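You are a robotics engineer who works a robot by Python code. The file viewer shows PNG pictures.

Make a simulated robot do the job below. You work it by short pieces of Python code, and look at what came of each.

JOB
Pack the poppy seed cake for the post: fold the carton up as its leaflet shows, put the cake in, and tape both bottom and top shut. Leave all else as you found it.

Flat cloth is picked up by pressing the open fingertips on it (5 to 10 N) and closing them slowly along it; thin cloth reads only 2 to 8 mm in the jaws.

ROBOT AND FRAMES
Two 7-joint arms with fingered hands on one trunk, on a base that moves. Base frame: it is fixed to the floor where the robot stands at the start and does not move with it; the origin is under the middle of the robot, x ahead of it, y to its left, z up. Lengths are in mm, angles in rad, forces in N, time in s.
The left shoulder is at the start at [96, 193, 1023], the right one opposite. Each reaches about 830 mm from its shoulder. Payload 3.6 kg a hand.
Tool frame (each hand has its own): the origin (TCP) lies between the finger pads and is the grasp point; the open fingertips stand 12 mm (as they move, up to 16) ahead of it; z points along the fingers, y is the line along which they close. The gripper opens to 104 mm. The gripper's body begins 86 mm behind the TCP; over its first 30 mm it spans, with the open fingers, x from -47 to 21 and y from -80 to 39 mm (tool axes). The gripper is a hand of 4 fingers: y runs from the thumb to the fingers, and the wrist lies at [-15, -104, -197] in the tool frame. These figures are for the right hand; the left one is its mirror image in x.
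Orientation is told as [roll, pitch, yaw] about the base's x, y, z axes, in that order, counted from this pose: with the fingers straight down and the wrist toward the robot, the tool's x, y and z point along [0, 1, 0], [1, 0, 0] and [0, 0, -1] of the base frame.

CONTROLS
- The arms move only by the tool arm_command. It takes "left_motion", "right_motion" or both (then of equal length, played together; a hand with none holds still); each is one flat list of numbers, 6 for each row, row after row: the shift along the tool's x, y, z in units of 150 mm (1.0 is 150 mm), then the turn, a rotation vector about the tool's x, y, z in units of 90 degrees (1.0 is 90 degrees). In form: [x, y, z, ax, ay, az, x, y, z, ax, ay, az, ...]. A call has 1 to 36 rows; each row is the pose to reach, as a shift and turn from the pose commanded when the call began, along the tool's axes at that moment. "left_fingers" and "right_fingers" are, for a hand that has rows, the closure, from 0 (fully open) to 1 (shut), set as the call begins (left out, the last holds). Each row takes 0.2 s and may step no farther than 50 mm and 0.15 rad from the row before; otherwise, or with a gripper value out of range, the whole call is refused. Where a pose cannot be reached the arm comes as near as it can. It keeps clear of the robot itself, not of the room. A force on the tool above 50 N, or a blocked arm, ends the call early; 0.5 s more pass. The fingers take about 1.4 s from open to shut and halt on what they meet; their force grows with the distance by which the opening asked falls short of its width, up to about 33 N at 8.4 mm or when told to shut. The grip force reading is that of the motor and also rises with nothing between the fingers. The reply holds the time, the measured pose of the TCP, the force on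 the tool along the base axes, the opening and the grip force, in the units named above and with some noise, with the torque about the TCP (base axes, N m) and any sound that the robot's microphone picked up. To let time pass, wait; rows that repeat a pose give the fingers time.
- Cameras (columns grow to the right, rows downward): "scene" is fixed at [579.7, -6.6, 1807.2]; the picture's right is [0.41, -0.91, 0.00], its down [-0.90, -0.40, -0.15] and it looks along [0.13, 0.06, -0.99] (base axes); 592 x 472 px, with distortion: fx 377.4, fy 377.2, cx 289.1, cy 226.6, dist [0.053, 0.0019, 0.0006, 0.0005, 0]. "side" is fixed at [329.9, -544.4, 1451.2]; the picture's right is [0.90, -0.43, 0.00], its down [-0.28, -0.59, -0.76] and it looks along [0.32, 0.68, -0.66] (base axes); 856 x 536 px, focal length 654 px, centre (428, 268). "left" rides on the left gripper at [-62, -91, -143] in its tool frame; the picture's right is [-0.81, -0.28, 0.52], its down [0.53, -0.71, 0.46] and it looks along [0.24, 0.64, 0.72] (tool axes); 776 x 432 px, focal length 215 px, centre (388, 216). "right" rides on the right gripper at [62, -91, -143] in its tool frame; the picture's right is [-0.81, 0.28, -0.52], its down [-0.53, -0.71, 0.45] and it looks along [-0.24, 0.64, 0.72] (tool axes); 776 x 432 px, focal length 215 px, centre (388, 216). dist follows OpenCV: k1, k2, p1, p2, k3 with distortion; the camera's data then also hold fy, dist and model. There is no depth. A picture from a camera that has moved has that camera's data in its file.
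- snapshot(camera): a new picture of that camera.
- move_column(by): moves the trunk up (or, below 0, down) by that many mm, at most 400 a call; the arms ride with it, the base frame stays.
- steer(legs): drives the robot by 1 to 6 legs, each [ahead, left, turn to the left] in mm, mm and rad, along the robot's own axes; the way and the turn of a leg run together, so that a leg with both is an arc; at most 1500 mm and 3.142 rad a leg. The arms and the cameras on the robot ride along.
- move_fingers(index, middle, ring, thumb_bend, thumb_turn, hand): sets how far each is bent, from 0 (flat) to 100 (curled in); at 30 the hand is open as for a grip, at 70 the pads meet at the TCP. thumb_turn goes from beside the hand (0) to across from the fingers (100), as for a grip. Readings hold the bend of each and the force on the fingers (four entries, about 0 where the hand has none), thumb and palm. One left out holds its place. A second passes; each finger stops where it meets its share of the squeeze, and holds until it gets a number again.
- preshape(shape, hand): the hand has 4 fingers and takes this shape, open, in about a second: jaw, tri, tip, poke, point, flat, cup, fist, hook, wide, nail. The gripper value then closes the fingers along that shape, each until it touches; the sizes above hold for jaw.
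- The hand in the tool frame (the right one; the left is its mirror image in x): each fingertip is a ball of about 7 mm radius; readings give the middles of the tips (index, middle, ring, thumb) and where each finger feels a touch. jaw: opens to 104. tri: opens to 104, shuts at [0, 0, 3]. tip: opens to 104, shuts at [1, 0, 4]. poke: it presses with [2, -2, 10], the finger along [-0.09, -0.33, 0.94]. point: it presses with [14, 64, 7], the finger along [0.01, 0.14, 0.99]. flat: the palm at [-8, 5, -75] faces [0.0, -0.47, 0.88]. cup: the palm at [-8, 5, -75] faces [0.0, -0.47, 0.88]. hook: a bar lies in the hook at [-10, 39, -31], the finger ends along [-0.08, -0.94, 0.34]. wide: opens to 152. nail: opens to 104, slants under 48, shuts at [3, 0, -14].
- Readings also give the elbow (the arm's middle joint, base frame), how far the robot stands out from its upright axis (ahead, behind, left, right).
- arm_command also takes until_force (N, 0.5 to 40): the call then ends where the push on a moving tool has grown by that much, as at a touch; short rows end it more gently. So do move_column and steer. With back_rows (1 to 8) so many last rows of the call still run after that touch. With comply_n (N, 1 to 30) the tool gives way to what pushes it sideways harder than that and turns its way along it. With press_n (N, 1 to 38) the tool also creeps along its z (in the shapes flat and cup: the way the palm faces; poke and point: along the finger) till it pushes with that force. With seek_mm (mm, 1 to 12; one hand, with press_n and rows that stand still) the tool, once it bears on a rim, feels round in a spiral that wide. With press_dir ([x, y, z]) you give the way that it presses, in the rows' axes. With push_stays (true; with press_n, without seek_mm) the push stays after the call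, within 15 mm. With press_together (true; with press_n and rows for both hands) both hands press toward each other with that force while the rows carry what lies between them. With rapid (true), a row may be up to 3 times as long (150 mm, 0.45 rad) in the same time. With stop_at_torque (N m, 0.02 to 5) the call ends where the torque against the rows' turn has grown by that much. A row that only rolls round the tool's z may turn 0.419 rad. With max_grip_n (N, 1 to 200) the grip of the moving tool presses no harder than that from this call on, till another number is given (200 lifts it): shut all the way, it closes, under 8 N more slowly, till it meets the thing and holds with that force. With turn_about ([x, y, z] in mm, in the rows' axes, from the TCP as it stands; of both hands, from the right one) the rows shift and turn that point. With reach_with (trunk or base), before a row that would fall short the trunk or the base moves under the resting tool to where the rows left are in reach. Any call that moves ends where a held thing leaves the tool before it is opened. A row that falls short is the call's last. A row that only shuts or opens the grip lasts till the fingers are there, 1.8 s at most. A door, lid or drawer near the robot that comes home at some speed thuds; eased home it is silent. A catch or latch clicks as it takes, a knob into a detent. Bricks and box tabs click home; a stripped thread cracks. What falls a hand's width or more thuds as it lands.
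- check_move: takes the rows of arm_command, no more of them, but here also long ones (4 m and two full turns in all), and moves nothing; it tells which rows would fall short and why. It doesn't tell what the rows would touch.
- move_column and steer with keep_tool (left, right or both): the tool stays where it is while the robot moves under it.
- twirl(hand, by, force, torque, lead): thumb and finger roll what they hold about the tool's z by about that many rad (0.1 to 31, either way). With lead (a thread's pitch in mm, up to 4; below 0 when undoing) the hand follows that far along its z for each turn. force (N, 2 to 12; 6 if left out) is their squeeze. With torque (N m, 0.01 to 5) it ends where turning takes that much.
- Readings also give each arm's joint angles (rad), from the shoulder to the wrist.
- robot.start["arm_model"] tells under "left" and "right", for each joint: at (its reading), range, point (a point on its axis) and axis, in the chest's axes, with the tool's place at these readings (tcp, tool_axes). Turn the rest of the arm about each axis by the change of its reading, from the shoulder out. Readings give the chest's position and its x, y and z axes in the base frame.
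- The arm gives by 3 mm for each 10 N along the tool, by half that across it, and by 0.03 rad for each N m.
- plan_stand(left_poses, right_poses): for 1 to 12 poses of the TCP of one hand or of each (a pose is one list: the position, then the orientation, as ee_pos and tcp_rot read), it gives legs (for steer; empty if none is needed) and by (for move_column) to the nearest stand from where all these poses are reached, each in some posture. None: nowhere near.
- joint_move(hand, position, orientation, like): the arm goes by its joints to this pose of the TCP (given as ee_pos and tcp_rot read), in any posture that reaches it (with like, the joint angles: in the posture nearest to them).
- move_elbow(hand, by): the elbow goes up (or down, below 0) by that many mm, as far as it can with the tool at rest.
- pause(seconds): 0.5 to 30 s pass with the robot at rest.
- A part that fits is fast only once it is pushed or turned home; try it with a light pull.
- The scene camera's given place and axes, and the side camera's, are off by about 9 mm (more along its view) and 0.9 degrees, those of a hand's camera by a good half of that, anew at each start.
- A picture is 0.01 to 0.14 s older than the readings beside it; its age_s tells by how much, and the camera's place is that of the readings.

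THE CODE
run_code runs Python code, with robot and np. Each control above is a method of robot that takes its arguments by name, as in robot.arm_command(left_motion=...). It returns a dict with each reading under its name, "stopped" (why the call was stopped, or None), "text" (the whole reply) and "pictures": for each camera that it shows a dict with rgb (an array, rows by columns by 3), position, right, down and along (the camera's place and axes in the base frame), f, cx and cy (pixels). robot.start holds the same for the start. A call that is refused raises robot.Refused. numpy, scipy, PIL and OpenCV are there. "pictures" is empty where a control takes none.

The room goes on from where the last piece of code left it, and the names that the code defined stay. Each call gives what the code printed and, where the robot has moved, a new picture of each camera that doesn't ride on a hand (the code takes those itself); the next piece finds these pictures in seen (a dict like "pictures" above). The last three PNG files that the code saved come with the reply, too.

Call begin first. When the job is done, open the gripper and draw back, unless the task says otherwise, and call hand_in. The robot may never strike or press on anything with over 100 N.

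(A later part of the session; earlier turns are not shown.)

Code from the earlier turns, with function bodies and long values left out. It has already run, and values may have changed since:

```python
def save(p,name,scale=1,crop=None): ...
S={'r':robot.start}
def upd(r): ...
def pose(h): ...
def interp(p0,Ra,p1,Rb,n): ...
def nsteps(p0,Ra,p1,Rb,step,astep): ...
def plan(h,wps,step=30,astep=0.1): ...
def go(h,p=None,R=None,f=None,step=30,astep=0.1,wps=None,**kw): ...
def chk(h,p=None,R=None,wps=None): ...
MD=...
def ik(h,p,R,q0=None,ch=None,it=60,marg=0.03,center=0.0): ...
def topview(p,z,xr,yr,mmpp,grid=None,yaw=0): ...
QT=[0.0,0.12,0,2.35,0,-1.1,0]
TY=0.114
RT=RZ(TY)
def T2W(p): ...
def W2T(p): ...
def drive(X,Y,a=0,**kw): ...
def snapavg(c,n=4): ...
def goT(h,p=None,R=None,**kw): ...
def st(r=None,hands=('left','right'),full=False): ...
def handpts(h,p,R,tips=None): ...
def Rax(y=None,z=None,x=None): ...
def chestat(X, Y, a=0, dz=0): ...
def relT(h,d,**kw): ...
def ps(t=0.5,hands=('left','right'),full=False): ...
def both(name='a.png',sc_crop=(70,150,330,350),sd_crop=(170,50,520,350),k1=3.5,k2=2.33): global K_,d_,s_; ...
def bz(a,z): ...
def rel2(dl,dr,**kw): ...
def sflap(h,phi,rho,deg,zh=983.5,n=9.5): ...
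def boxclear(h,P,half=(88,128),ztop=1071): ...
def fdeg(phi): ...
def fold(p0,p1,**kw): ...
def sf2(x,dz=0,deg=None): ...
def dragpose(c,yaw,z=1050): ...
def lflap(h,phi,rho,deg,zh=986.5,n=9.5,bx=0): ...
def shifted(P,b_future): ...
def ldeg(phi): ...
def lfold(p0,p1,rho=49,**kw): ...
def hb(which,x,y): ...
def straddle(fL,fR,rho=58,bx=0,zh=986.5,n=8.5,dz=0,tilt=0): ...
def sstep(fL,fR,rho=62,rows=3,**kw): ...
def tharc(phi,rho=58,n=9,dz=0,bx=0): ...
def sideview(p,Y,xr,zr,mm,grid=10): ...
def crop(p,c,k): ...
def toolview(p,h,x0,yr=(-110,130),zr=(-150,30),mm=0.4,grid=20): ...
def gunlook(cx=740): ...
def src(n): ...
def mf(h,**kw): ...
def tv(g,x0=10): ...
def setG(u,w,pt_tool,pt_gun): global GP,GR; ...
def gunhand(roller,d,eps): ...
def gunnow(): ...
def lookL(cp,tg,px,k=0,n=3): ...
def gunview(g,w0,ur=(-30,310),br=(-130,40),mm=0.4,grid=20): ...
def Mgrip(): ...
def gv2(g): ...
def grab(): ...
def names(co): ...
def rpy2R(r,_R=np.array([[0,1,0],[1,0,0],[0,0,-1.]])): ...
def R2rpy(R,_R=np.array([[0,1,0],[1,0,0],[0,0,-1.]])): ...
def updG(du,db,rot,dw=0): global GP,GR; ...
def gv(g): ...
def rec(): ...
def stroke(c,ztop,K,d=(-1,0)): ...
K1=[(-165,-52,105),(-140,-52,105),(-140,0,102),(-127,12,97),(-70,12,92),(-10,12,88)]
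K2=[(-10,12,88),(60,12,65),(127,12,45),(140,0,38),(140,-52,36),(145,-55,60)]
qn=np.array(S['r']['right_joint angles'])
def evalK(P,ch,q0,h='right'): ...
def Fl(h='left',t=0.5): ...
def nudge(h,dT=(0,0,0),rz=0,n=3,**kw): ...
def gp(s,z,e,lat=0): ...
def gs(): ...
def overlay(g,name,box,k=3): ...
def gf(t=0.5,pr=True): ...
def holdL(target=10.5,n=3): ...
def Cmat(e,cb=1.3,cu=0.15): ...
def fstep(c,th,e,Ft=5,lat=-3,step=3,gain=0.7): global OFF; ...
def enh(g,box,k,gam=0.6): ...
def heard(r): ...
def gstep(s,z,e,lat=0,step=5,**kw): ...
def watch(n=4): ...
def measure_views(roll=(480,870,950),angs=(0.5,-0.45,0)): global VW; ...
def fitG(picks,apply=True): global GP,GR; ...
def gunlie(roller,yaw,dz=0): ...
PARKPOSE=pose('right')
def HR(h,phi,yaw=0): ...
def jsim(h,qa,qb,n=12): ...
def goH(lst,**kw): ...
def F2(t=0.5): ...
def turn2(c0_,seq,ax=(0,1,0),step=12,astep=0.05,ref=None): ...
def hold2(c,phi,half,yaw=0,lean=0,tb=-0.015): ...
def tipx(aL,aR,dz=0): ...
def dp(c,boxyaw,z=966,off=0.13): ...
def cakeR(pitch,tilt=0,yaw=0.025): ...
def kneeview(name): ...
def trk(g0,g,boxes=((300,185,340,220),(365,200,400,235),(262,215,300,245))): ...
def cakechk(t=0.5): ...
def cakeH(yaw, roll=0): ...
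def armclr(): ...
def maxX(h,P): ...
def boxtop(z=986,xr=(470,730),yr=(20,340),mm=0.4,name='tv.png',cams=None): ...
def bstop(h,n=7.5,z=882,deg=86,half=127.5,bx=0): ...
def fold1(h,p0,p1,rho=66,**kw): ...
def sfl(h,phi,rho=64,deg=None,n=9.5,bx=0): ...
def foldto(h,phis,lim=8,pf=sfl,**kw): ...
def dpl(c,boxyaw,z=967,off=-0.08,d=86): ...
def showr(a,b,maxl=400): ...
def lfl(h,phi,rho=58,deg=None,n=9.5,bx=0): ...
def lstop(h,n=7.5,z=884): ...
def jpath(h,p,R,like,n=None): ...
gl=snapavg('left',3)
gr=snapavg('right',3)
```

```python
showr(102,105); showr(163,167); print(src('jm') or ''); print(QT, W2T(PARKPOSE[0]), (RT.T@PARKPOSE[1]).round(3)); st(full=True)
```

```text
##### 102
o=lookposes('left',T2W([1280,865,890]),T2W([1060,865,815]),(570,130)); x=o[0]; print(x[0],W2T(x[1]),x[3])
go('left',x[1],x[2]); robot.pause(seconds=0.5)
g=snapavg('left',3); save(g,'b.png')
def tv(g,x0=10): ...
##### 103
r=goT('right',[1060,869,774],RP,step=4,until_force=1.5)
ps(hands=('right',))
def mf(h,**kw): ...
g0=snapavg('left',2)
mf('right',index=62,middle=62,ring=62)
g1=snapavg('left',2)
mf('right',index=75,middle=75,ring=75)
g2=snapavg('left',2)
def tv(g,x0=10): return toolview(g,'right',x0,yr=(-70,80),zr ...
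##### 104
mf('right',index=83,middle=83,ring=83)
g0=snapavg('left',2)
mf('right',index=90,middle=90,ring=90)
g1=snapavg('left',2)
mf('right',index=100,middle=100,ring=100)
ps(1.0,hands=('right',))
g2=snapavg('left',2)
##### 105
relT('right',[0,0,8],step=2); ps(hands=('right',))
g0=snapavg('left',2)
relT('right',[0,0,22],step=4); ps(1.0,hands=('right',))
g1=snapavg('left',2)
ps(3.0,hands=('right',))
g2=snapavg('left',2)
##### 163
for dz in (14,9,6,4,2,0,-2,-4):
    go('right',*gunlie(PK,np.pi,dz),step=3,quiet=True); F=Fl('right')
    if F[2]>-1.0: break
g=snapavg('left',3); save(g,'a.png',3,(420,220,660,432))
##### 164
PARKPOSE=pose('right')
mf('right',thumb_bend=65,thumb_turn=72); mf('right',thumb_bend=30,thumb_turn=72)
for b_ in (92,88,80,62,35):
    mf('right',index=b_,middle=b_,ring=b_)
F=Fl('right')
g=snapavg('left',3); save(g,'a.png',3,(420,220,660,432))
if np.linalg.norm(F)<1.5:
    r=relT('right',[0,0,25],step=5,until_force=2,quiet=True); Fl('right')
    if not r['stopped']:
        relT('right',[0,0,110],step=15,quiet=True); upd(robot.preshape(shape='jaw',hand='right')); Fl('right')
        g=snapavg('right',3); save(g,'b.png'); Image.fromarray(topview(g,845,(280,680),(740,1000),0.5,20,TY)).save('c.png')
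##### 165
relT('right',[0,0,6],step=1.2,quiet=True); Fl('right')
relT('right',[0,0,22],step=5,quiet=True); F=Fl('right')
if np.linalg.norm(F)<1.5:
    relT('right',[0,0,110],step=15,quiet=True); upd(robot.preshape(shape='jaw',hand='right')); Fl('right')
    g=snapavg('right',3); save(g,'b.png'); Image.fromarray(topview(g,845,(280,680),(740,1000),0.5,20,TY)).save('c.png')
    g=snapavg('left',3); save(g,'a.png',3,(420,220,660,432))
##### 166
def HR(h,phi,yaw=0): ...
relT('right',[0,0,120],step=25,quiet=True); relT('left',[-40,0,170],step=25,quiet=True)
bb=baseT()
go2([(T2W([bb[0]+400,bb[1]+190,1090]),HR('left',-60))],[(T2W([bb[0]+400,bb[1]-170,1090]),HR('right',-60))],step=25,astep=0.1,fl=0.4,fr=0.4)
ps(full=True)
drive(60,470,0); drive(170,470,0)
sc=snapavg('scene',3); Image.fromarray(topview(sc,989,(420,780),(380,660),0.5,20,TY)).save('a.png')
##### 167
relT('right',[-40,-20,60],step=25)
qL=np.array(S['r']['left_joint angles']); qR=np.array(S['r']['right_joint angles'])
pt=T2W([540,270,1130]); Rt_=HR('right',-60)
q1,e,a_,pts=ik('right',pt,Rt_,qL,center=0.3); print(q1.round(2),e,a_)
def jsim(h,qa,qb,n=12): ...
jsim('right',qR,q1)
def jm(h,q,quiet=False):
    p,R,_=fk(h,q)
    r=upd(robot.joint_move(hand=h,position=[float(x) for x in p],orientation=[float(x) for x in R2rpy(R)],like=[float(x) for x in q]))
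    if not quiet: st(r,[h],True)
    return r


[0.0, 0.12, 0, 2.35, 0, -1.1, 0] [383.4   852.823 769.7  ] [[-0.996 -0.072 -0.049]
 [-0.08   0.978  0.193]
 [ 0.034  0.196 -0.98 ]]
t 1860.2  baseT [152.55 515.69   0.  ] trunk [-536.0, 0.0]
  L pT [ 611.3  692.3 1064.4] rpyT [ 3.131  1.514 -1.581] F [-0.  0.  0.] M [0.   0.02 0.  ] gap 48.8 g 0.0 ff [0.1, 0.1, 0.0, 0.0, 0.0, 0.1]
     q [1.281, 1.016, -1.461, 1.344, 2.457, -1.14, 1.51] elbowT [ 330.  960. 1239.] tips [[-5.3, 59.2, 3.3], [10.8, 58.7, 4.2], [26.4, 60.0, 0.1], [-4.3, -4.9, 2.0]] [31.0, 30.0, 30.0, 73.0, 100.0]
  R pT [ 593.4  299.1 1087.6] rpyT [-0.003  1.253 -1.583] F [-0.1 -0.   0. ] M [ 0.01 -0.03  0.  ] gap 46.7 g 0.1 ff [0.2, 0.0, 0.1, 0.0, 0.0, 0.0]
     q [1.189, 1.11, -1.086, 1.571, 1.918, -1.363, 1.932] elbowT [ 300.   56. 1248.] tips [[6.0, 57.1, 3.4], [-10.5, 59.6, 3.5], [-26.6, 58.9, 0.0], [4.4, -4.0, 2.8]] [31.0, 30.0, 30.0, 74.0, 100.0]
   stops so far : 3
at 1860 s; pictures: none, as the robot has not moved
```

```python
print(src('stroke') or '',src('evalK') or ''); print('qn',qn, K1,K2)
GP_old,GR_old=GP.copy(),GR.copy()
RPK=Rax(y=[0.02,1,0],z=[0,0,-1]); PG=T2W([386,833,773])
def seqeval(h,P,ch,q0):
    q=np.array(q0,float); w=0; m=9; qs=[]
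    for p,R in P:
        q,e,a,pts=ik(h,p,R,q,ch,center=0.3,it=30); w=max(w,e+200*a); rg=MD[h]['rg']; m=min(m,np.min(np.minimum(q-rg[:,0],rg[:,1]-q))); qs.append((q,pts))
    return w,m,qs
def ipath(W,step=40,astep=0.2):
    P=[W[0]]
    for a,b in zip(W[:-1],W[1:]): P+=interp(*a,*b,nsteps(*a,*b,step,astep))
    return P
rng=np.random.default_rng(0)
for bxy in ((60,955),(60,1030),(60,900)):
    ch=chestat(*bxy); sols=[]
    for k in range(14):
        rg=MD['right']['rg']; q0=np.r_[0.3,0.8,-0.5,1.8,rng.uniform(-2.5,2.5),rng.choice([-1,1]),rng.uniform(-2.5,2.5)]
        q,e,a,pts=ik('right',PG,RPK,q0,ch,center=0.3,it=80)
        if e<1 and a<0.01 and not any(np.abs(q-s).max()<0.6 for s in sols): sols.append(q)
    for q in sols:
        P=ipath([(PG,RPK),(PG+[0,0,160],RPK),gunhand([480,870,950],[-1,0],90)])
        w,m,qs=seqeval('right',P,ch,q)
        print(bxy,q.round(2),'elb',W2T(qs[0][1][3]).round(),'->',round(w),round(m,2),qs[-1][0].round(2))
```

```text
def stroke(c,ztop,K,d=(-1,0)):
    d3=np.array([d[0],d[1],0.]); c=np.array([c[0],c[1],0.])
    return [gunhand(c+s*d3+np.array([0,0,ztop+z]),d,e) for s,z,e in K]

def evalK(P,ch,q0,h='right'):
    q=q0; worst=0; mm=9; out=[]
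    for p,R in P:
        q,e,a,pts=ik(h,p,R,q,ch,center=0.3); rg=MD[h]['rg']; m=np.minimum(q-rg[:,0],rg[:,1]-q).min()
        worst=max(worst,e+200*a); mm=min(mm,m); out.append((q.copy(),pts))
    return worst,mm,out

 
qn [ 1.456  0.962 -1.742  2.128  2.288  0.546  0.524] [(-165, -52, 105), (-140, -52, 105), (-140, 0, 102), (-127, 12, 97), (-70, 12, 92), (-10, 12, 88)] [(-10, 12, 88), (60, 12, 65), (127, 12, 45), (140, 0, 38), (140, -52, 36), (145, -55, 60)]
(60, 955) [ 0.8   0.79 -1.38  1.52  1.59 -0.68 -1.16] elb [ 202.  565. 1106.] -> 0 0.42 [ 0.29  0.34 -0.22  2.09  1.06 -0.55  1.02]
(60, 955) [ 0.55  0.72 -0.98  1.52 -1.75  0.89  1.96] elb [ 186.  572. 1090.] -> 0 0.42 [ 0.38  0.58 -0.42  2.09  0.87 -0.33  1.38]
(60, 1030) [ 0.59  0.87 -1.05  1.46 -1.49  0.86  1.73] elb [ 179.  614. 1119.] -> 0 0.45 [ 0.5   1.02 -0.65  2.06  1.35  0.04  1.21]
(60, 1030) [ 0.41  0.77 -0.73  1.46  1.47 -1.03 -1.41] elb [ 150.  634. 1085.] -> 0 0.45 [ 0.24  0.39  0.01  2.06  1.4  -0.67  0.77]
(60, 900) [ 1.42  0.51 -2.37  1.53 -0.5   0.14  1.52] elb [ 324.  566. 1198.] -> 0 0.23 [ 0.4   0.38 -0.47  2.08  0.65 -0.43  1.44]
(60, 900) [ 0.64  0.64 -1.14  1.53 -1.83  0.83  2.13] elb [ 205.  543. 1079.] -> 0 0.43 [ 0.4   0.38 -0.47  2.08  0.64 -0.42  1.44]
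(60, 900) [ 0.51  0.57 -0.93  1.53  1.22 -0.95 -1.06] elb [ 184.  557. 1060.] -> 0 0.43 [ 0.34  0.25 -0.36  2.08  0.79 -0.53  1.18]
at 1860 s; pictures: none, as the robot has not moved
```

```python
K1=[(-170,90,100),(-165,-48,103),(-140,-48,103),(-140,0,100),(-127,12,95),(-70,12,90),(-20,12,90)]
K2=[(-20,12,90),(30,12,77),(60,12,66),(90,12,55),(127,12,41),(142,0,35),(142,-61,35),(142,-62,52),(185,-55,55)]
CB=(597.,522.)
def rep(tag,P,ch,q0):
    w,m,qs=seqeval('right',ipath(P,30,0.12),ch,q0); Q=np.array([x[0] for x in qs]); E=np.array([W2T(x[1][3]) for x in qs]); Wr=np.array([W2T(x[1][5]) for x in qs])
    print(tag,'err',round(w),'marg',round(m,2),'q4',Q[:,3].min().round(2),Q[:,3].max().round(2),'q5',Q[:,4].min().round(2),Q[:,4].max().round(2),'q6',Q[:,5].min().round(2),Q[:,5].max().round(2),'elb',E[1].round(),E[-2].round(),'wr',Wr[-2].round()); return Q[-1]
for q0 in ([0.3,0.4,-0.2,2.0,1.2,-0.6,1.0],[0.6,0.7,-0.9,2.0,-1.5,0.6,-2.6],list(qn)):
    for X,Y in ((170,590),(170,540),(200,590)):
        q=rep(('ph1',X,Y),stroke(CB,905,K1),chestat(X,Y),q0)
    for X,Y in ((32,590),(0,590),(-30,590),(32,640),(0,640)):
        rep(('   ph2',X,Y),stroke(CB,905,K2),chestat(X,Y),q)
```

```text
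('ph1', 170, 590) err 0 marg 0.45 q4 0.73 1.93 q5 1.1 1.68 q6 -0.64 -0.3 elb [ 427.  345. 1127.] [ 296.  276. 1045.] wr [ 542.  410. 1116.]
('ph1', 170, 540) err 0 marg 0.38 q4 0.68 1.91 q5 0.81 1.73 q6 -0.54 -0.22 elb [ 436.  311. 1135.] [ 307.  260. 1037.] wr [ 542.  410. 1116.]
('ph1', 200, 590) err 0 marg 0.48 q4 1.0 2.04 q5 0.99 1.63 q6 -0.6 -0.27 elb [ 437.  325. 1108.] [ 301.  269. 1039.] wr [ 542.  410. 1116.]
('   ph2', 32, 590) err 0 marg 0.33 q4 1.29 1.91 q5 1.66 2.35 q6 -1.48 -0.44 elb [ 217.  340. 1057.] [ -48.  413. 1008.] wr [235. 410. 947.]
('   ph2', 0, 590) err 0 marg 0.33 q4 1.08 1.84 q5 1.71 2.34 q6 -1.47 -0.53 elb [ 210.  363. 1072.] [ -49.  415. 1001.] wr [235. 410. 947.]
('   ph2', -30, 590) err 0 marg 0.32 q4 0.83 1.76 q5 1.75 2.32 q6 -1.47 -0.6 elb [ 206.  383. 1094.] [-50. 417. 997.] wr [235. 410. 947.]
('   ph2', 32, 640) err 0 marg 0.36 q4 1.28 1.9 q5 1.69 2.38 q6 -1.56 -0.56 elb [ 210.  380. 1055.] [ -45.  453. 1007.] wr [235. 410. 947.]
('   ph2', 0, 640) err 0 marg 0.36 q4 1.07 1.83 q5 1.71 2.35 q6 -1.55 -0.64 elb [ 206.  398. 1071.] [ -46.  454. 1000.] wr [235. 410. 947.]
('ph1', 170, 590) err 0 marg 0.03 q4 0.73 1.93 q5 -2.11 -1.43 q6 0.03 0.66 elb [ 433.  313. 1148.] [ 306.  251. 1063.] wr [ 542.  410. 1115.]
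('ph1', 170, 540) err 2 marg 0.03 q4 0.7 1.91 q5 -2.26 -1.43 q6 0.02 0.58 elb [ 447.  279. 1163.] [ 304.  267. 1034.] wr [ 542.  410. 1115.]
('ph1', 200, 590) err 0 marg 0.22 q4 1.0 2.04 q5 -2.15 -1.45 q6 0.01 0.52 elb [ 453.  269. 1161.] [ 304.  261. 1044.] wr [ 542.  410. 1115.]
('   ph2', 32, 590) err 109 marg 0.03 q4 1.29 2.06 q5 -2.5 -1.44 q6 -1.39 0.59 elb [ 217.  344. 1056.] [ 129.  186. 1096.] wr [235. 410. 946.]
('   ph2', 0, 590) err 159 marg 0.03 q4 1.08 1.95 q5 -2.46 -1.43 q6 -1.4 0.62 elb [ 208.  380. 1068.] [ 119.  193. 1099.] wr [235. 410. 946.]
('   ph2', -30, 590) err 181 marg 0.03 q4 0.93 1.96 q5 -2.42 -1.43 q6 -1.42 0.63 elb [ 200.  387. 1088.] [ 109.  201. 1103.] wr [235. 410. 946.]
('   ph2', 32, 640) err 133 marg 0.03 q4 1.28 2.16 q5 -2.52 -1.46 q6 -1.47 0.8 elb [ 210.  386. 1053.] [ 122.  210. 1122.] wr [235. 410. 946.]
('   ph2', 0, 640) err 181 marg 0.03 q4 1.07 2.14 q5 -2.48 -1.53 q6 -1.48 0.87 elb [ 206.  420. 1068.] [ 111.  217. 1123.] wr [235. 410. 946.]
('ph1', 170, 590) err 0 marg 0.45 q4 0.73 1.93 q5 1.1 1.73 q6 -0.63 -0.3 elb [ 432.  318. 1144.] [ 296.  276. 1045.] wr [ 542.  410. 1116.]
('ph1', 170, 540) err 0 marg 0.38 q4 0.68 1.91 q5 0.81 1.74 q6 -0.54 -0.14 elb [ 445.  283. 1159.] [ 307.  260. 1037.] wr [ 542.  410. 1116.]
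('ph1', 200, 590) err 0 marg 0.48 q4 1.0 2.04 q5 0.99 1.74 q6 -0.54 -0.06 elb [ 452.  271. 1158.] [ 301.  269. 1039.] wr [ 542.  410. 1116.]
('   ph2', 32, 590) err 0 marg 0.33 q4 1.29 1.91 q5 1.66 2.35 q6 -1.48 -0.44 elb [ 217.  340. 1057.] [ -48.  413. 1008.] wr [235. 410. 947.]
('   ph2', 0, 590) err 0 marg 0.33 q4 1.08 1.84 q5 1.71 2.34 q6 -1.47 -0.53 elb [ 210.  363. 1072.] [ -49.  415. 1001.] wr [235. 410. 947.]
('   ph2', -30, 590) err 0 marg 0.32 q4 0.83 1.76 q5 1.75 2.32 q6 -1.47 -0.6 elb [ 206.  383. 1094.] [-50. 417. 997.] wr [235. 410. 947.]
('   ph2', 32, 640) err 0 marg 0.36 q4 1.28 1.9 q5 1.69 2.38 q6 -1.56 -0.56 elb [ 210.  380. 1055.] [ -45.  453. 1007.] wr [235. 410. 947.]
('   ph2', 0, 640) err 0 marg 0.36 q4 1.07 1.83 q5 1.71 2.35 q6 -1.55 -0.64 elb [ 206.  398. 1071.] [ -46.  454. 1000.] wr [235. 410. 947.]
at 1860 s; pictures: none, as the robot has not moved
```

```python
for h in ('left','right'): upd(robot.preshape(shape='jaw',hand=h))
RL_=Rax(y=[1,0,0],z=[0,-1,-0.35])
r=goT('left',[580,690,1070],RL_,quiet=True); print(r['stopped'],r['left_joint angles'])
drive(55,520,0); drive(55,1005,0)
WR=jpath('right',T2W([400,833,960]),RPK,[0.6,0.9,-0.9,1.8,1.5,-1.0,-1.2])
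P=plan('right',WR); print(len(WR),min(W2T(a)[2]-r_ for p,R in P for a,r_ in handpts('right',p,R)),[W2T(p).round().tolist() for p,R in WR[::3]])
print(min(np.linalg.norm(a-b)-r1-r2 for p,R in P for a,r1 in handpts('right',p,R) for b,r2 in handpts('left',*pose('left'))))
print(chk('right',wps=WR[:len(WR)//2])[:100]); st(full=True)
```

```text
None [0.456, 1.183, -0.707, 1.819, 2.525, -0.391, -0.14]
drive None [ 53.754 523.986  -0.007]
drive None [  58.089 1001.392   -0.014]
13 948.4999999999998 [[485.0, 791.0, 1080.0], [446.0, 812.0, 1052.0], [414.0, 819.0, 1018.0], [399.0, 822.0, 985.0], [400.0, 833.0, 960.0]]
276.42039533442437
every row is in reach
right fingertips at the last pose, as now bent (base frame): [[369.0, 886.0, 9
t 1872.7  baseT [  58.09 1001.39   -0.01] trunk [-537.0, -1.0]
  L pT [ 490.5 1172.4 1067. ] rpyT [-1.234 -0.001 -0.015] F [-0.4  0.9 -1. ] M [0.   0.02 0.02] gap 96.8 g 0.0 ff [0.0, 0.0, 0.1, 0.1, 0.0, 0.0]
     q [0.459, 1.185, -0.71, 1.82, 2.524, -0.391, -0.134] elbowT [ 134. 1478. 1193.] tips [[-6.9, 59.3, 3.2], [10.8, 58.7, 4.2], [27.3, 59.2, 0.5], [-0.5, -59.8, 2.2]] [30.0, 30.0, 30.0, 34.0, 97.0]
  R pT [ 499.7  780.4 1087.3] rpyT [-0.006  1.254 -1.595] F [ 0.2 -0.3  0.6] M [ 0.    0.   -0.01] gap 101.8 g 0.1 ff [0.0, 0.1, 0.0, 0.0, 0.0, 0.1]
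     q [1.187, 1.108, -1.087, 1.567, 1.918, -1.363, 1.93] elbowT [ 200.  544. 1246.] tips [[5.9, 58.7, 3.3], [-10.5, 59.6, 3.5], [-26.8, 58.5, 1.0], [0.3, -59.7, 2.5]] [30.0, 30.0, 30.0, 32.0, 97.0]
   stops so far : 3
at 1873 s; pictures: scene, side
```

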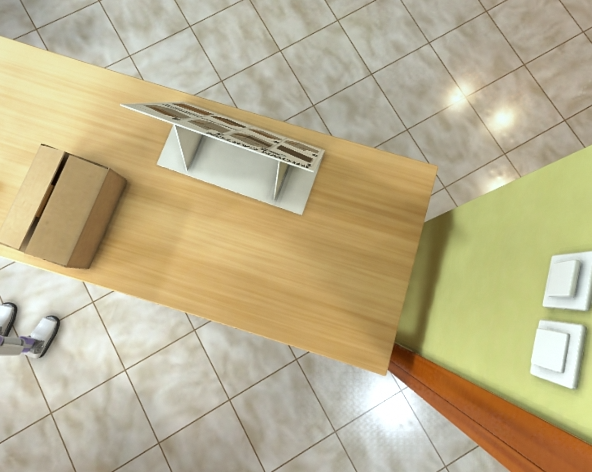

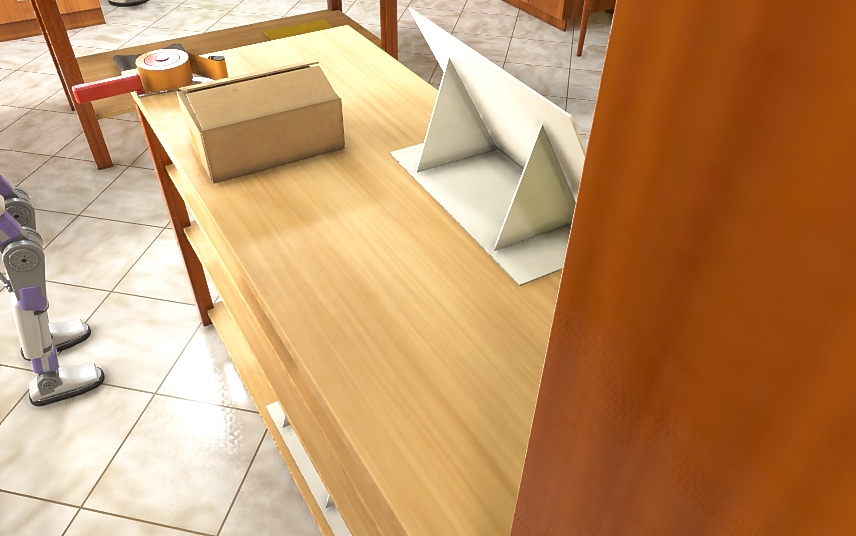

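```python
n_=len(WR)//2
r=go('right',wps=WR[:n_],astep=0.12,quiet=True); print(r['stopped'],r['right_joint angles'])
t_=chk('right',wps=WR[n_:]); print(t_[:50])
if t_.startswith('every'):
    r=go('right',wps=WR[n_:],astep=0.12,f=0.15,quiet=True); ps(0.6,['right'],True)
    g1=snapavg('right',3)
    r=goT('right',[440,833,900],RPK,step=15,quiet=True); ps(0.6,['right'])
    g2=snapavg('right',3); save(g2,'right.png')
    save(np.hstack([topview(g,845,(290,660),(770,950),0.4,20,TY) for g in (g1,g2)]),'tv.png')
    print(W2T(g1['position']).round(),W2T(g2['position']).round())
```

```text
None [1.03, 1.079, -1.056, 1.73, 1.798, -1.237, 0.6]
every row is in reach
right fingertips at the last
t 1884.3  baseT [  58.1  1001.49   -0.01] trunk [-537.0, -1.0]
  R pT [400.9 832.1 959.4] rpyT [-0.005  0.003  1.545] F [0.1 0.  0.2] M [-0.03 -0.01 -0.03] gap 90.5 g 0.1 ff [0.1, 0.1, 0.0, 0.0, 0.0, 0.1]
     q [0.855, 1.049, -1.042, 1.904, 1.646, -1.063, -0.949] elbowT [ 184.  553. 1192.] tips [[5.7, 49.3, 5.8], [-10.7, 50.7, 4.0], [-27.5, 51.8, 0.1], [-0.4, -52.2, 2.6]] [35.0, 36.0, 36.0, 37.0, 98.0]
   stops so far : 3
t 1886.8  baseT [  58.1  1001.49   -0.01] trunk [-537.0, -1.0]
  R pT [438.5 832.9 899.8] rpyT [0.001 0.002 1.553] F [ 0.1 -0.2  0.2] M [-0.03  0.    0.  ] gap 90.5 g 0.0 ff [0.0, 0.0, 0.0, 0.0, 0.0, 0.0]
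   stops so far : 3
[ 332.  738. 1109.] [ 371.  738. 1050.]
at 1887 s; pictures: scene, side, right.png, tv.png
```

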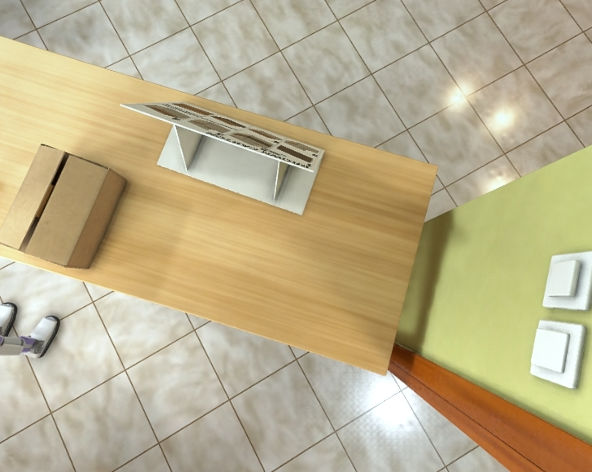

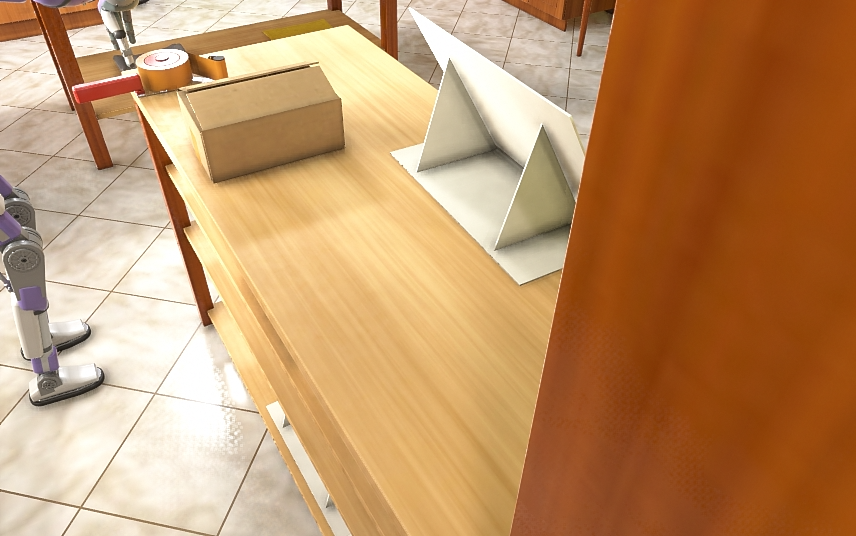

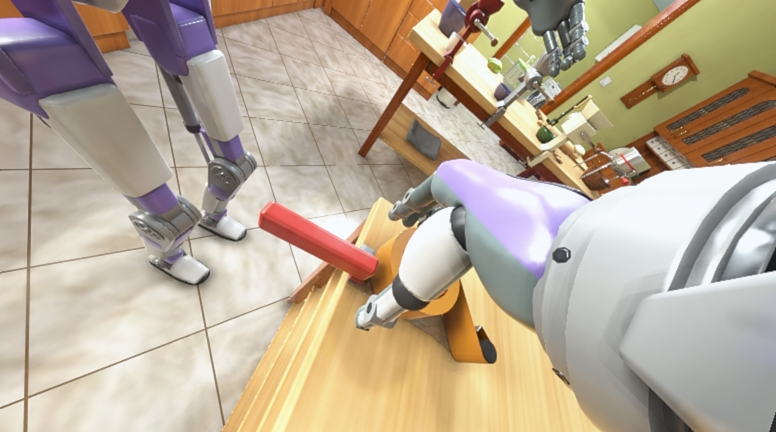

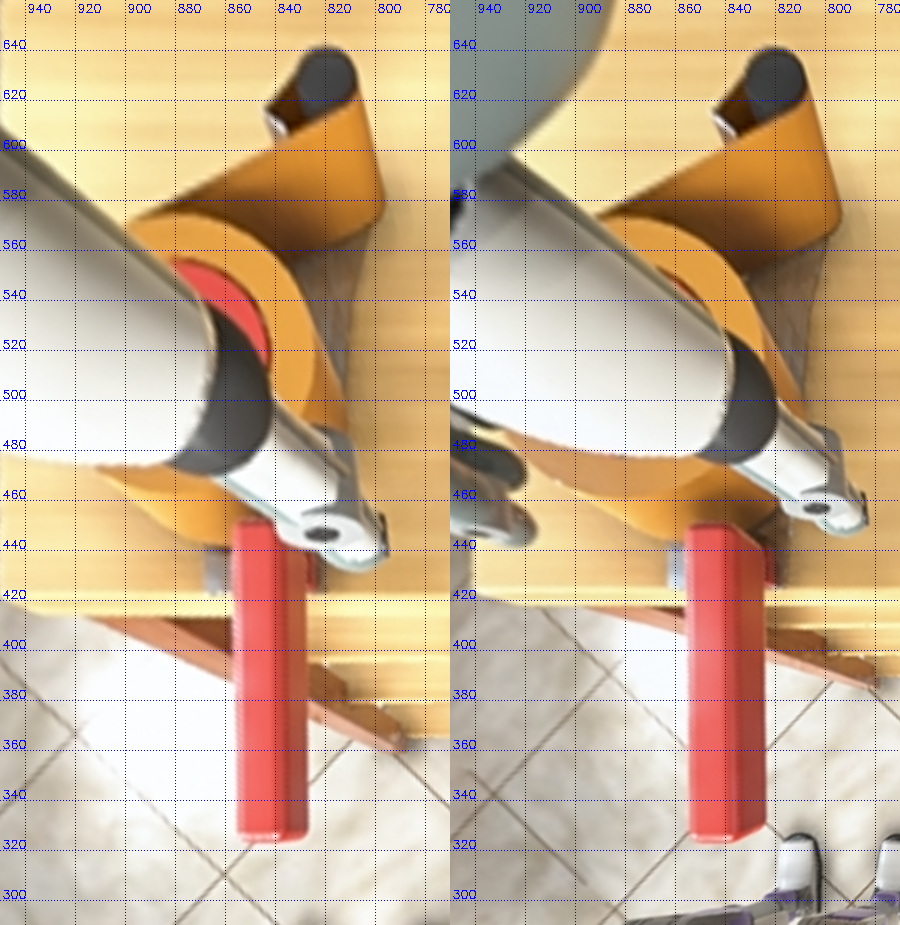

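```python
RPP=PARKPOSE[1]
mf('right',index=33,middle=33,ring=33,thumb_bend=30,thumb_turn=72)
r=goT('right',[383,852,900],RPP,step=15,quiet=True)
r=goT('left',[400,1100,880],Rax(y=[1,0,0],z=[0,-1,-0.35]),step=25,quiet=True); print(r['stopped'],r['left_joint angles'])
r=goT('right',[383,852,800],RPP,step=10,until_force=1.5,quiet=True); print(r['stopped']); Fl('right')
if not r['stopped']:
    r=goT('right',[383,852,773],RPP,step=3,until_force=1.5,quiet=True); print(r['stopped']); Fl('right')
st(None,['right'],True)
gl=snapavg('left',3); gr=snapavg('right',3); save(gl,'left.png',2.5,(400,100,720,400)); save(gr,'right.png',2,(200,100,620,432))
```

```text
bend [34.0, 33.0, 33.0, 30.0, 74.0] ff [0.0, 0.0, 0.0, 0.0, 0.0, 0.0] tips [[6.5, 50.1, 4.9], [-11.3, 54.9, 4.0], [-26.9, 56.6, -0.1], [39.2, -61.1, -4.0]] F [0.2 0.1 0.1] M [0.0, 0.02, -0.04] None
None [-0.003, 0.716, -0.515, 1.614, 2.403, -0.436, -0.602]
None
r [381.2 851.5 799.9] F [ 0.1  0.3 -0.1] M [-0.01  0.    0.02] [0.0, 0.0, 0.0, 0.0, 0.0, 0.1]
None
r [384.7 854.4 773.1] F [0.1 0.1 0.1] M [0.03 0.02 0.01] [0.0, 0.1, 0.0, 0.0, 0.0, 0.0]
t 1901.5  baseT [  58.1  1001.49   -0.01] trunk [-537.0, -1.0]
  R pT [384.7 854.4 773.1] rpyT [ 0.036 -0.198  1.65 ] F [0.1 0.1 0.1] M [0.03 0.02 0.01] gap 105.0 g 0.1 ff [0.0, 0.1, 0.0, 0.0, 0.0, 0.0]
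     q [0.597, 0.698, -1.026, 1.22, 1.876, -1.023, -1.709] elbowT [ 185.  629. 1095.] tips [[5.6, 52.8, 5.1], [-11.3, 54.9, 4.0], [-26.9, 56.6, -0.1], [41.3, -60.8, -4.8]] [33.0, 33.0, 33.0, 33.0, 76.0]
   stops so far : 3
at 1902 s; pictures: scene, side, left.png, right.png
```

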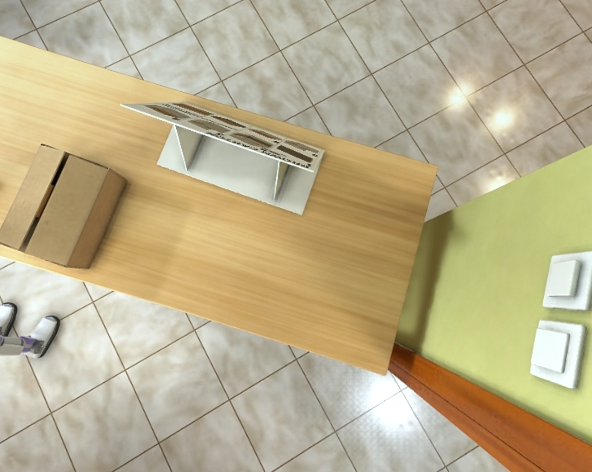

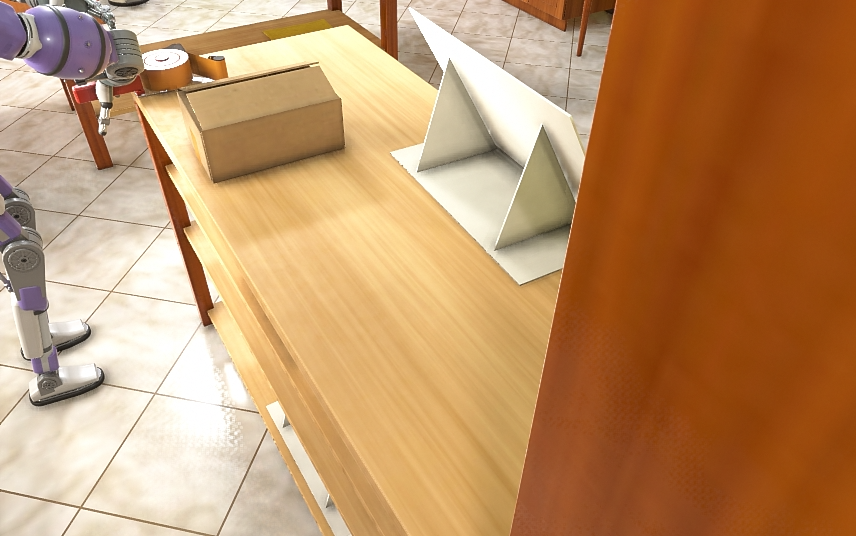

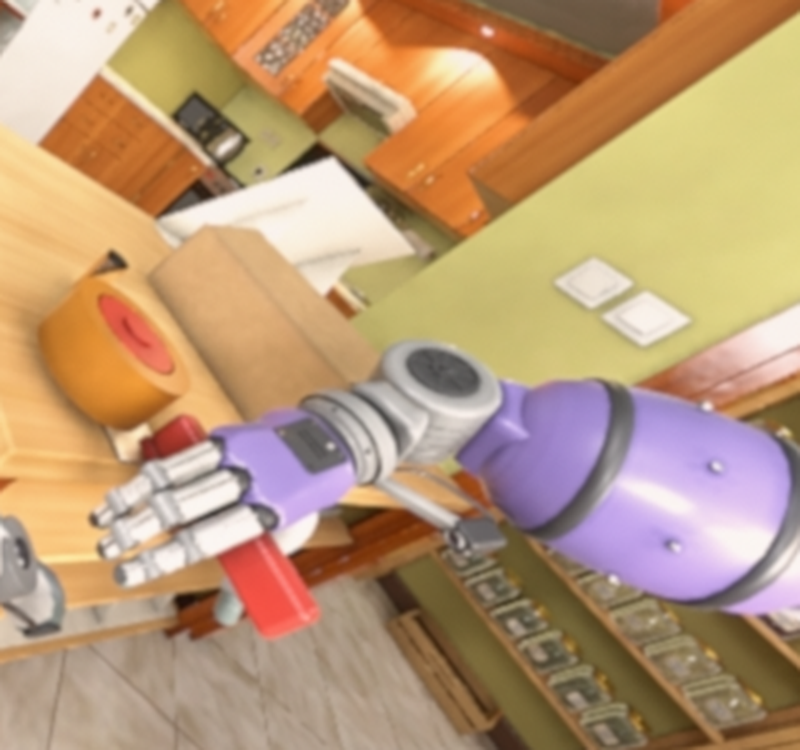

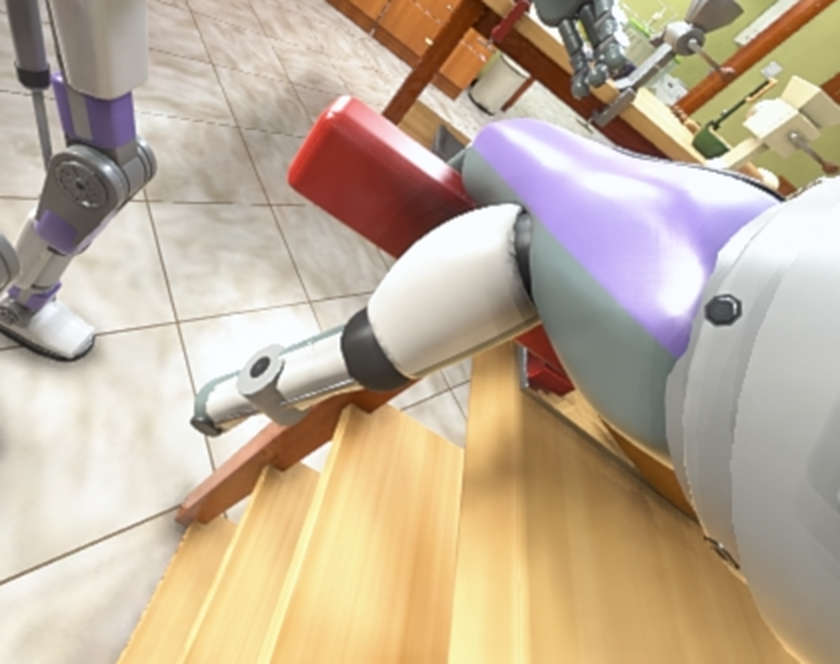

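```python
r=goT('right',[383.5,852.3,771],RPP,step=1,quiet=True); Fl('right')
for b_ in (62,75,83,90):
    mf('right',index=b_,middle=b_,ring=b_); print('   g',S['r']['right_gripper_force'])
mf('right',thumb_bend=55,thumb_turn=72); mf('right',thumb_bend=66,thumb_turn=72)
Fl('right')
gl=snapavg('left',3); gr=snapavg('right',3); save(gl,'left.png',2.5,(400,100,720,400)); save(gr,'right.png',2,(200,100,620,432))
```

```text
r [385.7 851.9 771.3] F [0.2 0.3 1.3] M [-0.02  0.    0.02] [0.1, 0.1, 0.0, 0.1, 0.1, 1.1]
bend [61.0, 62.0, 62.0, 35.0, 72.0] ff [0.7, 0.0, 0.1, 0.0, 0.0, 2.3] tips [[6.0, 18.1, 4.5], [-11.3, 18.0, 4.5], [-26.6, 17.6, -0.3], [41.3, -60.8, -4.8]] F [0.8 0.7 2.7] M [-0.07, 0.02, 0.03] [[10.4, 21.6, -71.9], None, None, None]
   g 1.3
bend [76.0, 75.0, 75.0, 35.0, 72.0] ff [2.2, 0.1, 0.1, 0.1, 0.1, 3.3] tips [[5.9, -6.9, -6.8], [-9.3, -2.9, -5.8], [-25.8, -2.7, -8.5], [41.3, -60.8, -4.8]] F [0.1 1.  2.8] M [-0.06, -0.1, -0.03] [[10.4, 19.5, -72.5], None, None, None]
   g 3.0
bend [81.0, 83.0, 82.0, 35.0, 72.0] ff [2.4, 0.0, 0.1, 0.0, 0.0, 3.3] tips [[4.3, -16.2, -14.0], [-8.6, -11.5, -21.9], [-25.1, -14.6, -26.2], [41.3, -60.8, -4.8]] F [-0.1  0.5  2.6] M [-0.01, -0.02, -0.04] [[9.5, 15.0, -50.3], None, None, None]
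   g 2.7
bend [83.0, 90.0, 91.0, 34.0, 74.0] ff [0.9, 0.0, 3.7, 0.0, 0.1, 5.0] tips [[6.2, -15.9, -21.8], [-10.2, -14.5, -39.2], [-24.9, -16.1, -45.0], [41.3, -60.8, -4.8]] F [-0.4  0.2  2.3] M [-0.04, 0.05, -0.03] [[10.0, 19.5, -73.6], None, [-25.0, -8.6, -45.1], None]
   g 4.2
bend [85.0, 90.0, 90.0, 44.0, 79.0] ff [0.0, 0.1, 3.2, 0.0, 0.1, 3.7] tips [[8.1, -15.0, -26.7], [-10.2, -14.5, -39.2], [-24.9, -16.1, -45.0], [37.9, -28.7, -1.5]] F [-0.8  0.1  0.4] M [0.05, 0.08, -0.02] [None, None, [-24.6, -9.5, -44.4], None]
bend [85.0, 90.0, 90.0, 43.0, 81.0] ff [0.0, 0.3, 1.1, 0.0, 0.0, 2.6] tips [[8.1, -15.0, -26.7], [-10.2, -14.5, -39.2], [-22.4, -17.7, -43.6], [36.6, -16.4, -0.4]] F [0.7 0.5 1.5] M [0.02, 0.05, 0.02] [None, None, [-27.4, 12.6, -40.6], None]
r [383.3 851.2 770.7] F [ 0.2 -0.3  2. ] M [ 0.06  0.01 -0.09] [0.0, 0.0, 3.8, 0.0, 0.1, 3.8]
at 1915 s; pictures: scene, side, left.png, right.png
```

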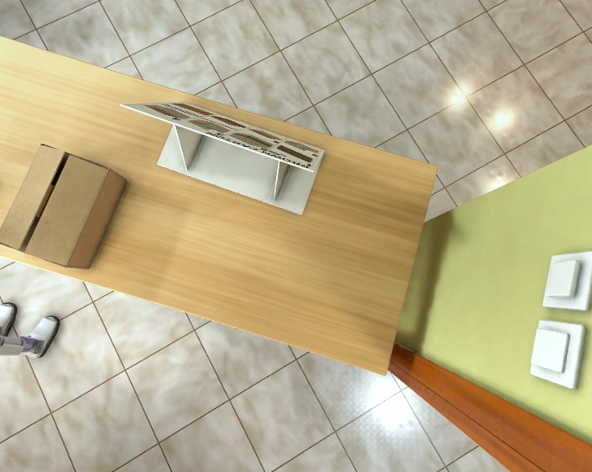

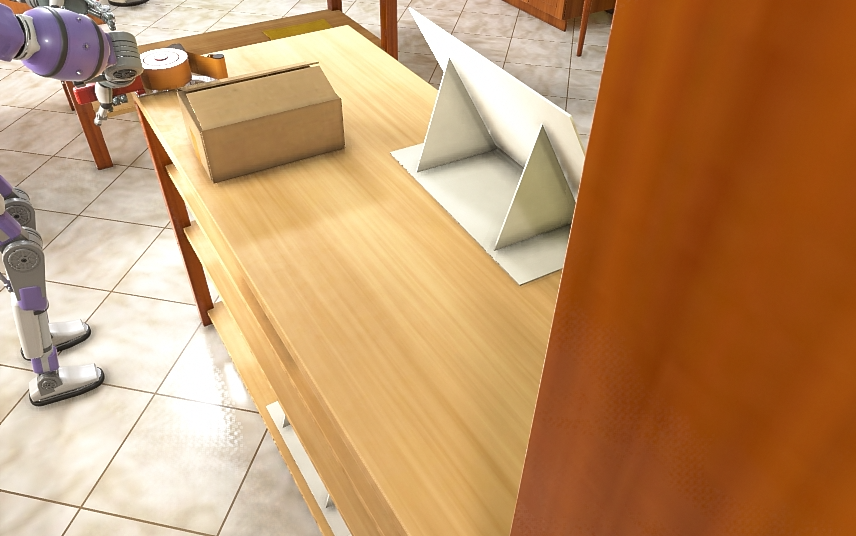

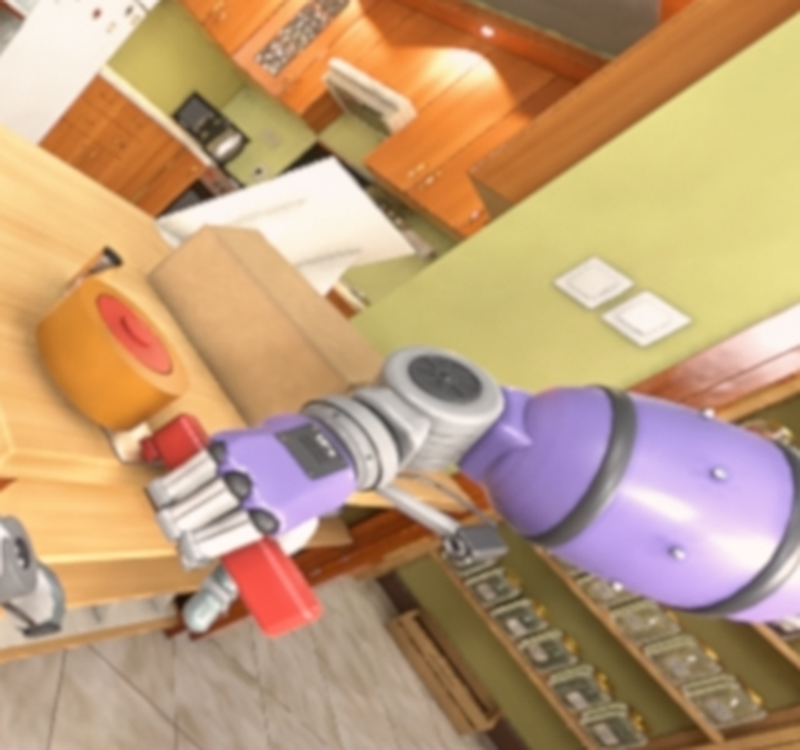

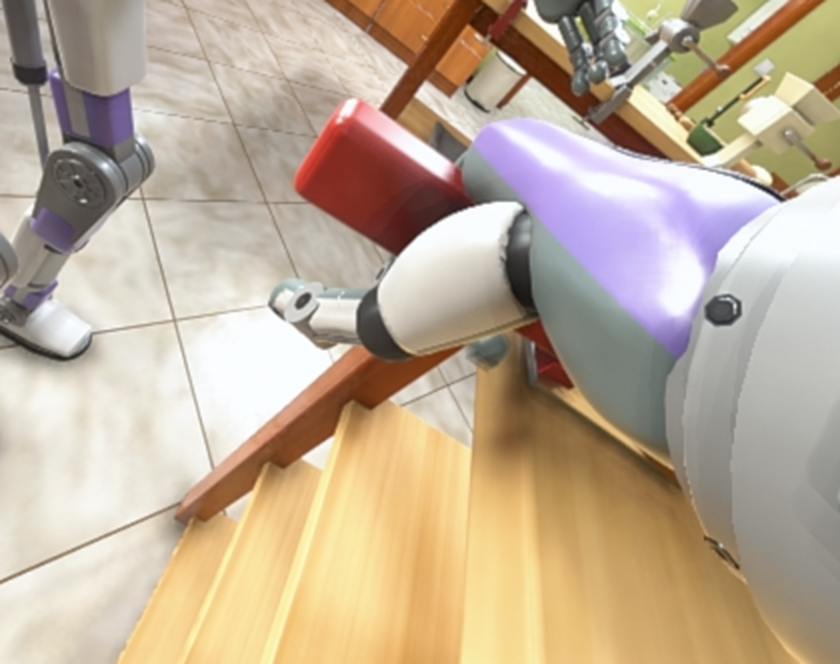

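```python
mf('right',index=100,middle=100,ring=100); watch(2)
mf('right',thumb_bend=80,thumb_turn=72); watch(1)
if S['r']['right_gripper_force']<70:
    mf('right',thumb_bend=100,thumb_turn=72); watch(3)
relT('right',[0,0,8],step=2,quiet=True); Fl('right')
relT('right',[0,0,20],step=4,quiet=True); Fl('right'); watch(2)
gl=snapavg('left',3); gr=snapavg('right',3); save(gl,'left.png',2.5,(400,100,720,400)); save(gr,'right.png',2,(200,100,620,432))
```

```text
bend [93.0, 98.0, 95.0, 36.0, 76.0] ff [7.8, 12.8, 40.8, 0.0, 0.0, 25.2] tips [[5.2, -14.6, -44.9], [-9.2, -15.9, -55.1], [-20.9, -14.9, -54.1], [36.7, -13.9, -1.1]] F [-0.3 -0.1 -0.1] M [-0.11, 0.17, -0.03] [[5.3, -7.6, -45.2], [-9.8, 13.5, -40.6], [-22.3, -8.7, -45.9], None]
   42.8 [8.0, 12.8, 40.7, 0.0, 0.1, 25.2] [93.0, 98.0, 95.0, 35.0, 76.0]
   43.6 [8.0, 12.9, 40.7, 0.0, 0.0, 25.2] [93.0, 98.0, 95.0, 35.0, 76.0]
bend [93.0, 98.0, 95.0, 86.0, 77.0] ff [9.3, 12.9, 40.5, 0.1, 0.0, 25.0] tips [[5.2, -14.6, -44.9], [-9.2, -15.9, -55.1], [-20.9, -14.9, -54.1], [34.0, 5.8, -7.3]] F [0.2 0.2 0.1] M [-0.1, 0.11, 0.03] [[6.0, -9.5, -45.5], [-10.4, 14.1, -41.0], [-23.0, -7.5, -46.0], None]
   43.6 [9.3, 12.8, 40.4, 0.0, 0.0, 25.0] [93.0, 98.0, 95.0, 87.0, 77.0]
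bend [93.0, 98.0, 95.0, 94.0, 80.0] ff [16.0, 14.3, 36.7, 0.0, 35.4, 41.6] tips [[5.6, -12.7, -45.7], [-9.0, -14.0, -54.4], [-20.9, -14.9, -54.1], [25.5, 24.8, -19.8]] F [-0.1  0.9  0.3] M [-0.15, -0.16, 0.15] [[7.2, -13.0, -46.0], [-10.2, 14.3, -41.0], [-23.5, -7.7, -45.2], [19.2, -5.7, -43.3]]
   72.3 [15.9, 14.2, 36.8, 0.0, 35.4, 41.6] [93.0, 98.0, 95.0, 94.0, 80.0]
   71.7 [16.1, 14.2, 36.8, 0.1, 35.3, 41.7] [93.0, 98.0, 95.0, 94.0, 80.0]
   72.0 [16.0, 14.1, 36.9, 0.0, 35.4, 41.7] [93.0, 98.0, 95.0, 94.0, 80.0]
r [382.6 850.2 776.8] F [-0.1 -0.1 -2.8] M [-0.11  0.26  0.04] [9.0, 15.1, 40.6, 0.0, 36.2, 46.0]
r [384.5 852.  799.1] F [ 0.1 -0.1 -4. ] M [-0.06  0.44 -0.04] [9.1, 15.6, 42.4, 0.1, 34.7, 46.1]
   73.5 [9.1, 15.5, 42.5, 0.0, 34.7, 46.1] [93.0, 98.0, 95.0, 95.0, 79.0]
   74.1 [9.1, 15.6, 42.4, 0.0, 34.7, 46.1] [93.0, 98.0, 95.0, 95.0, 79.0]
at 1931 s; pictures: scene, side, left.png, right.png
```

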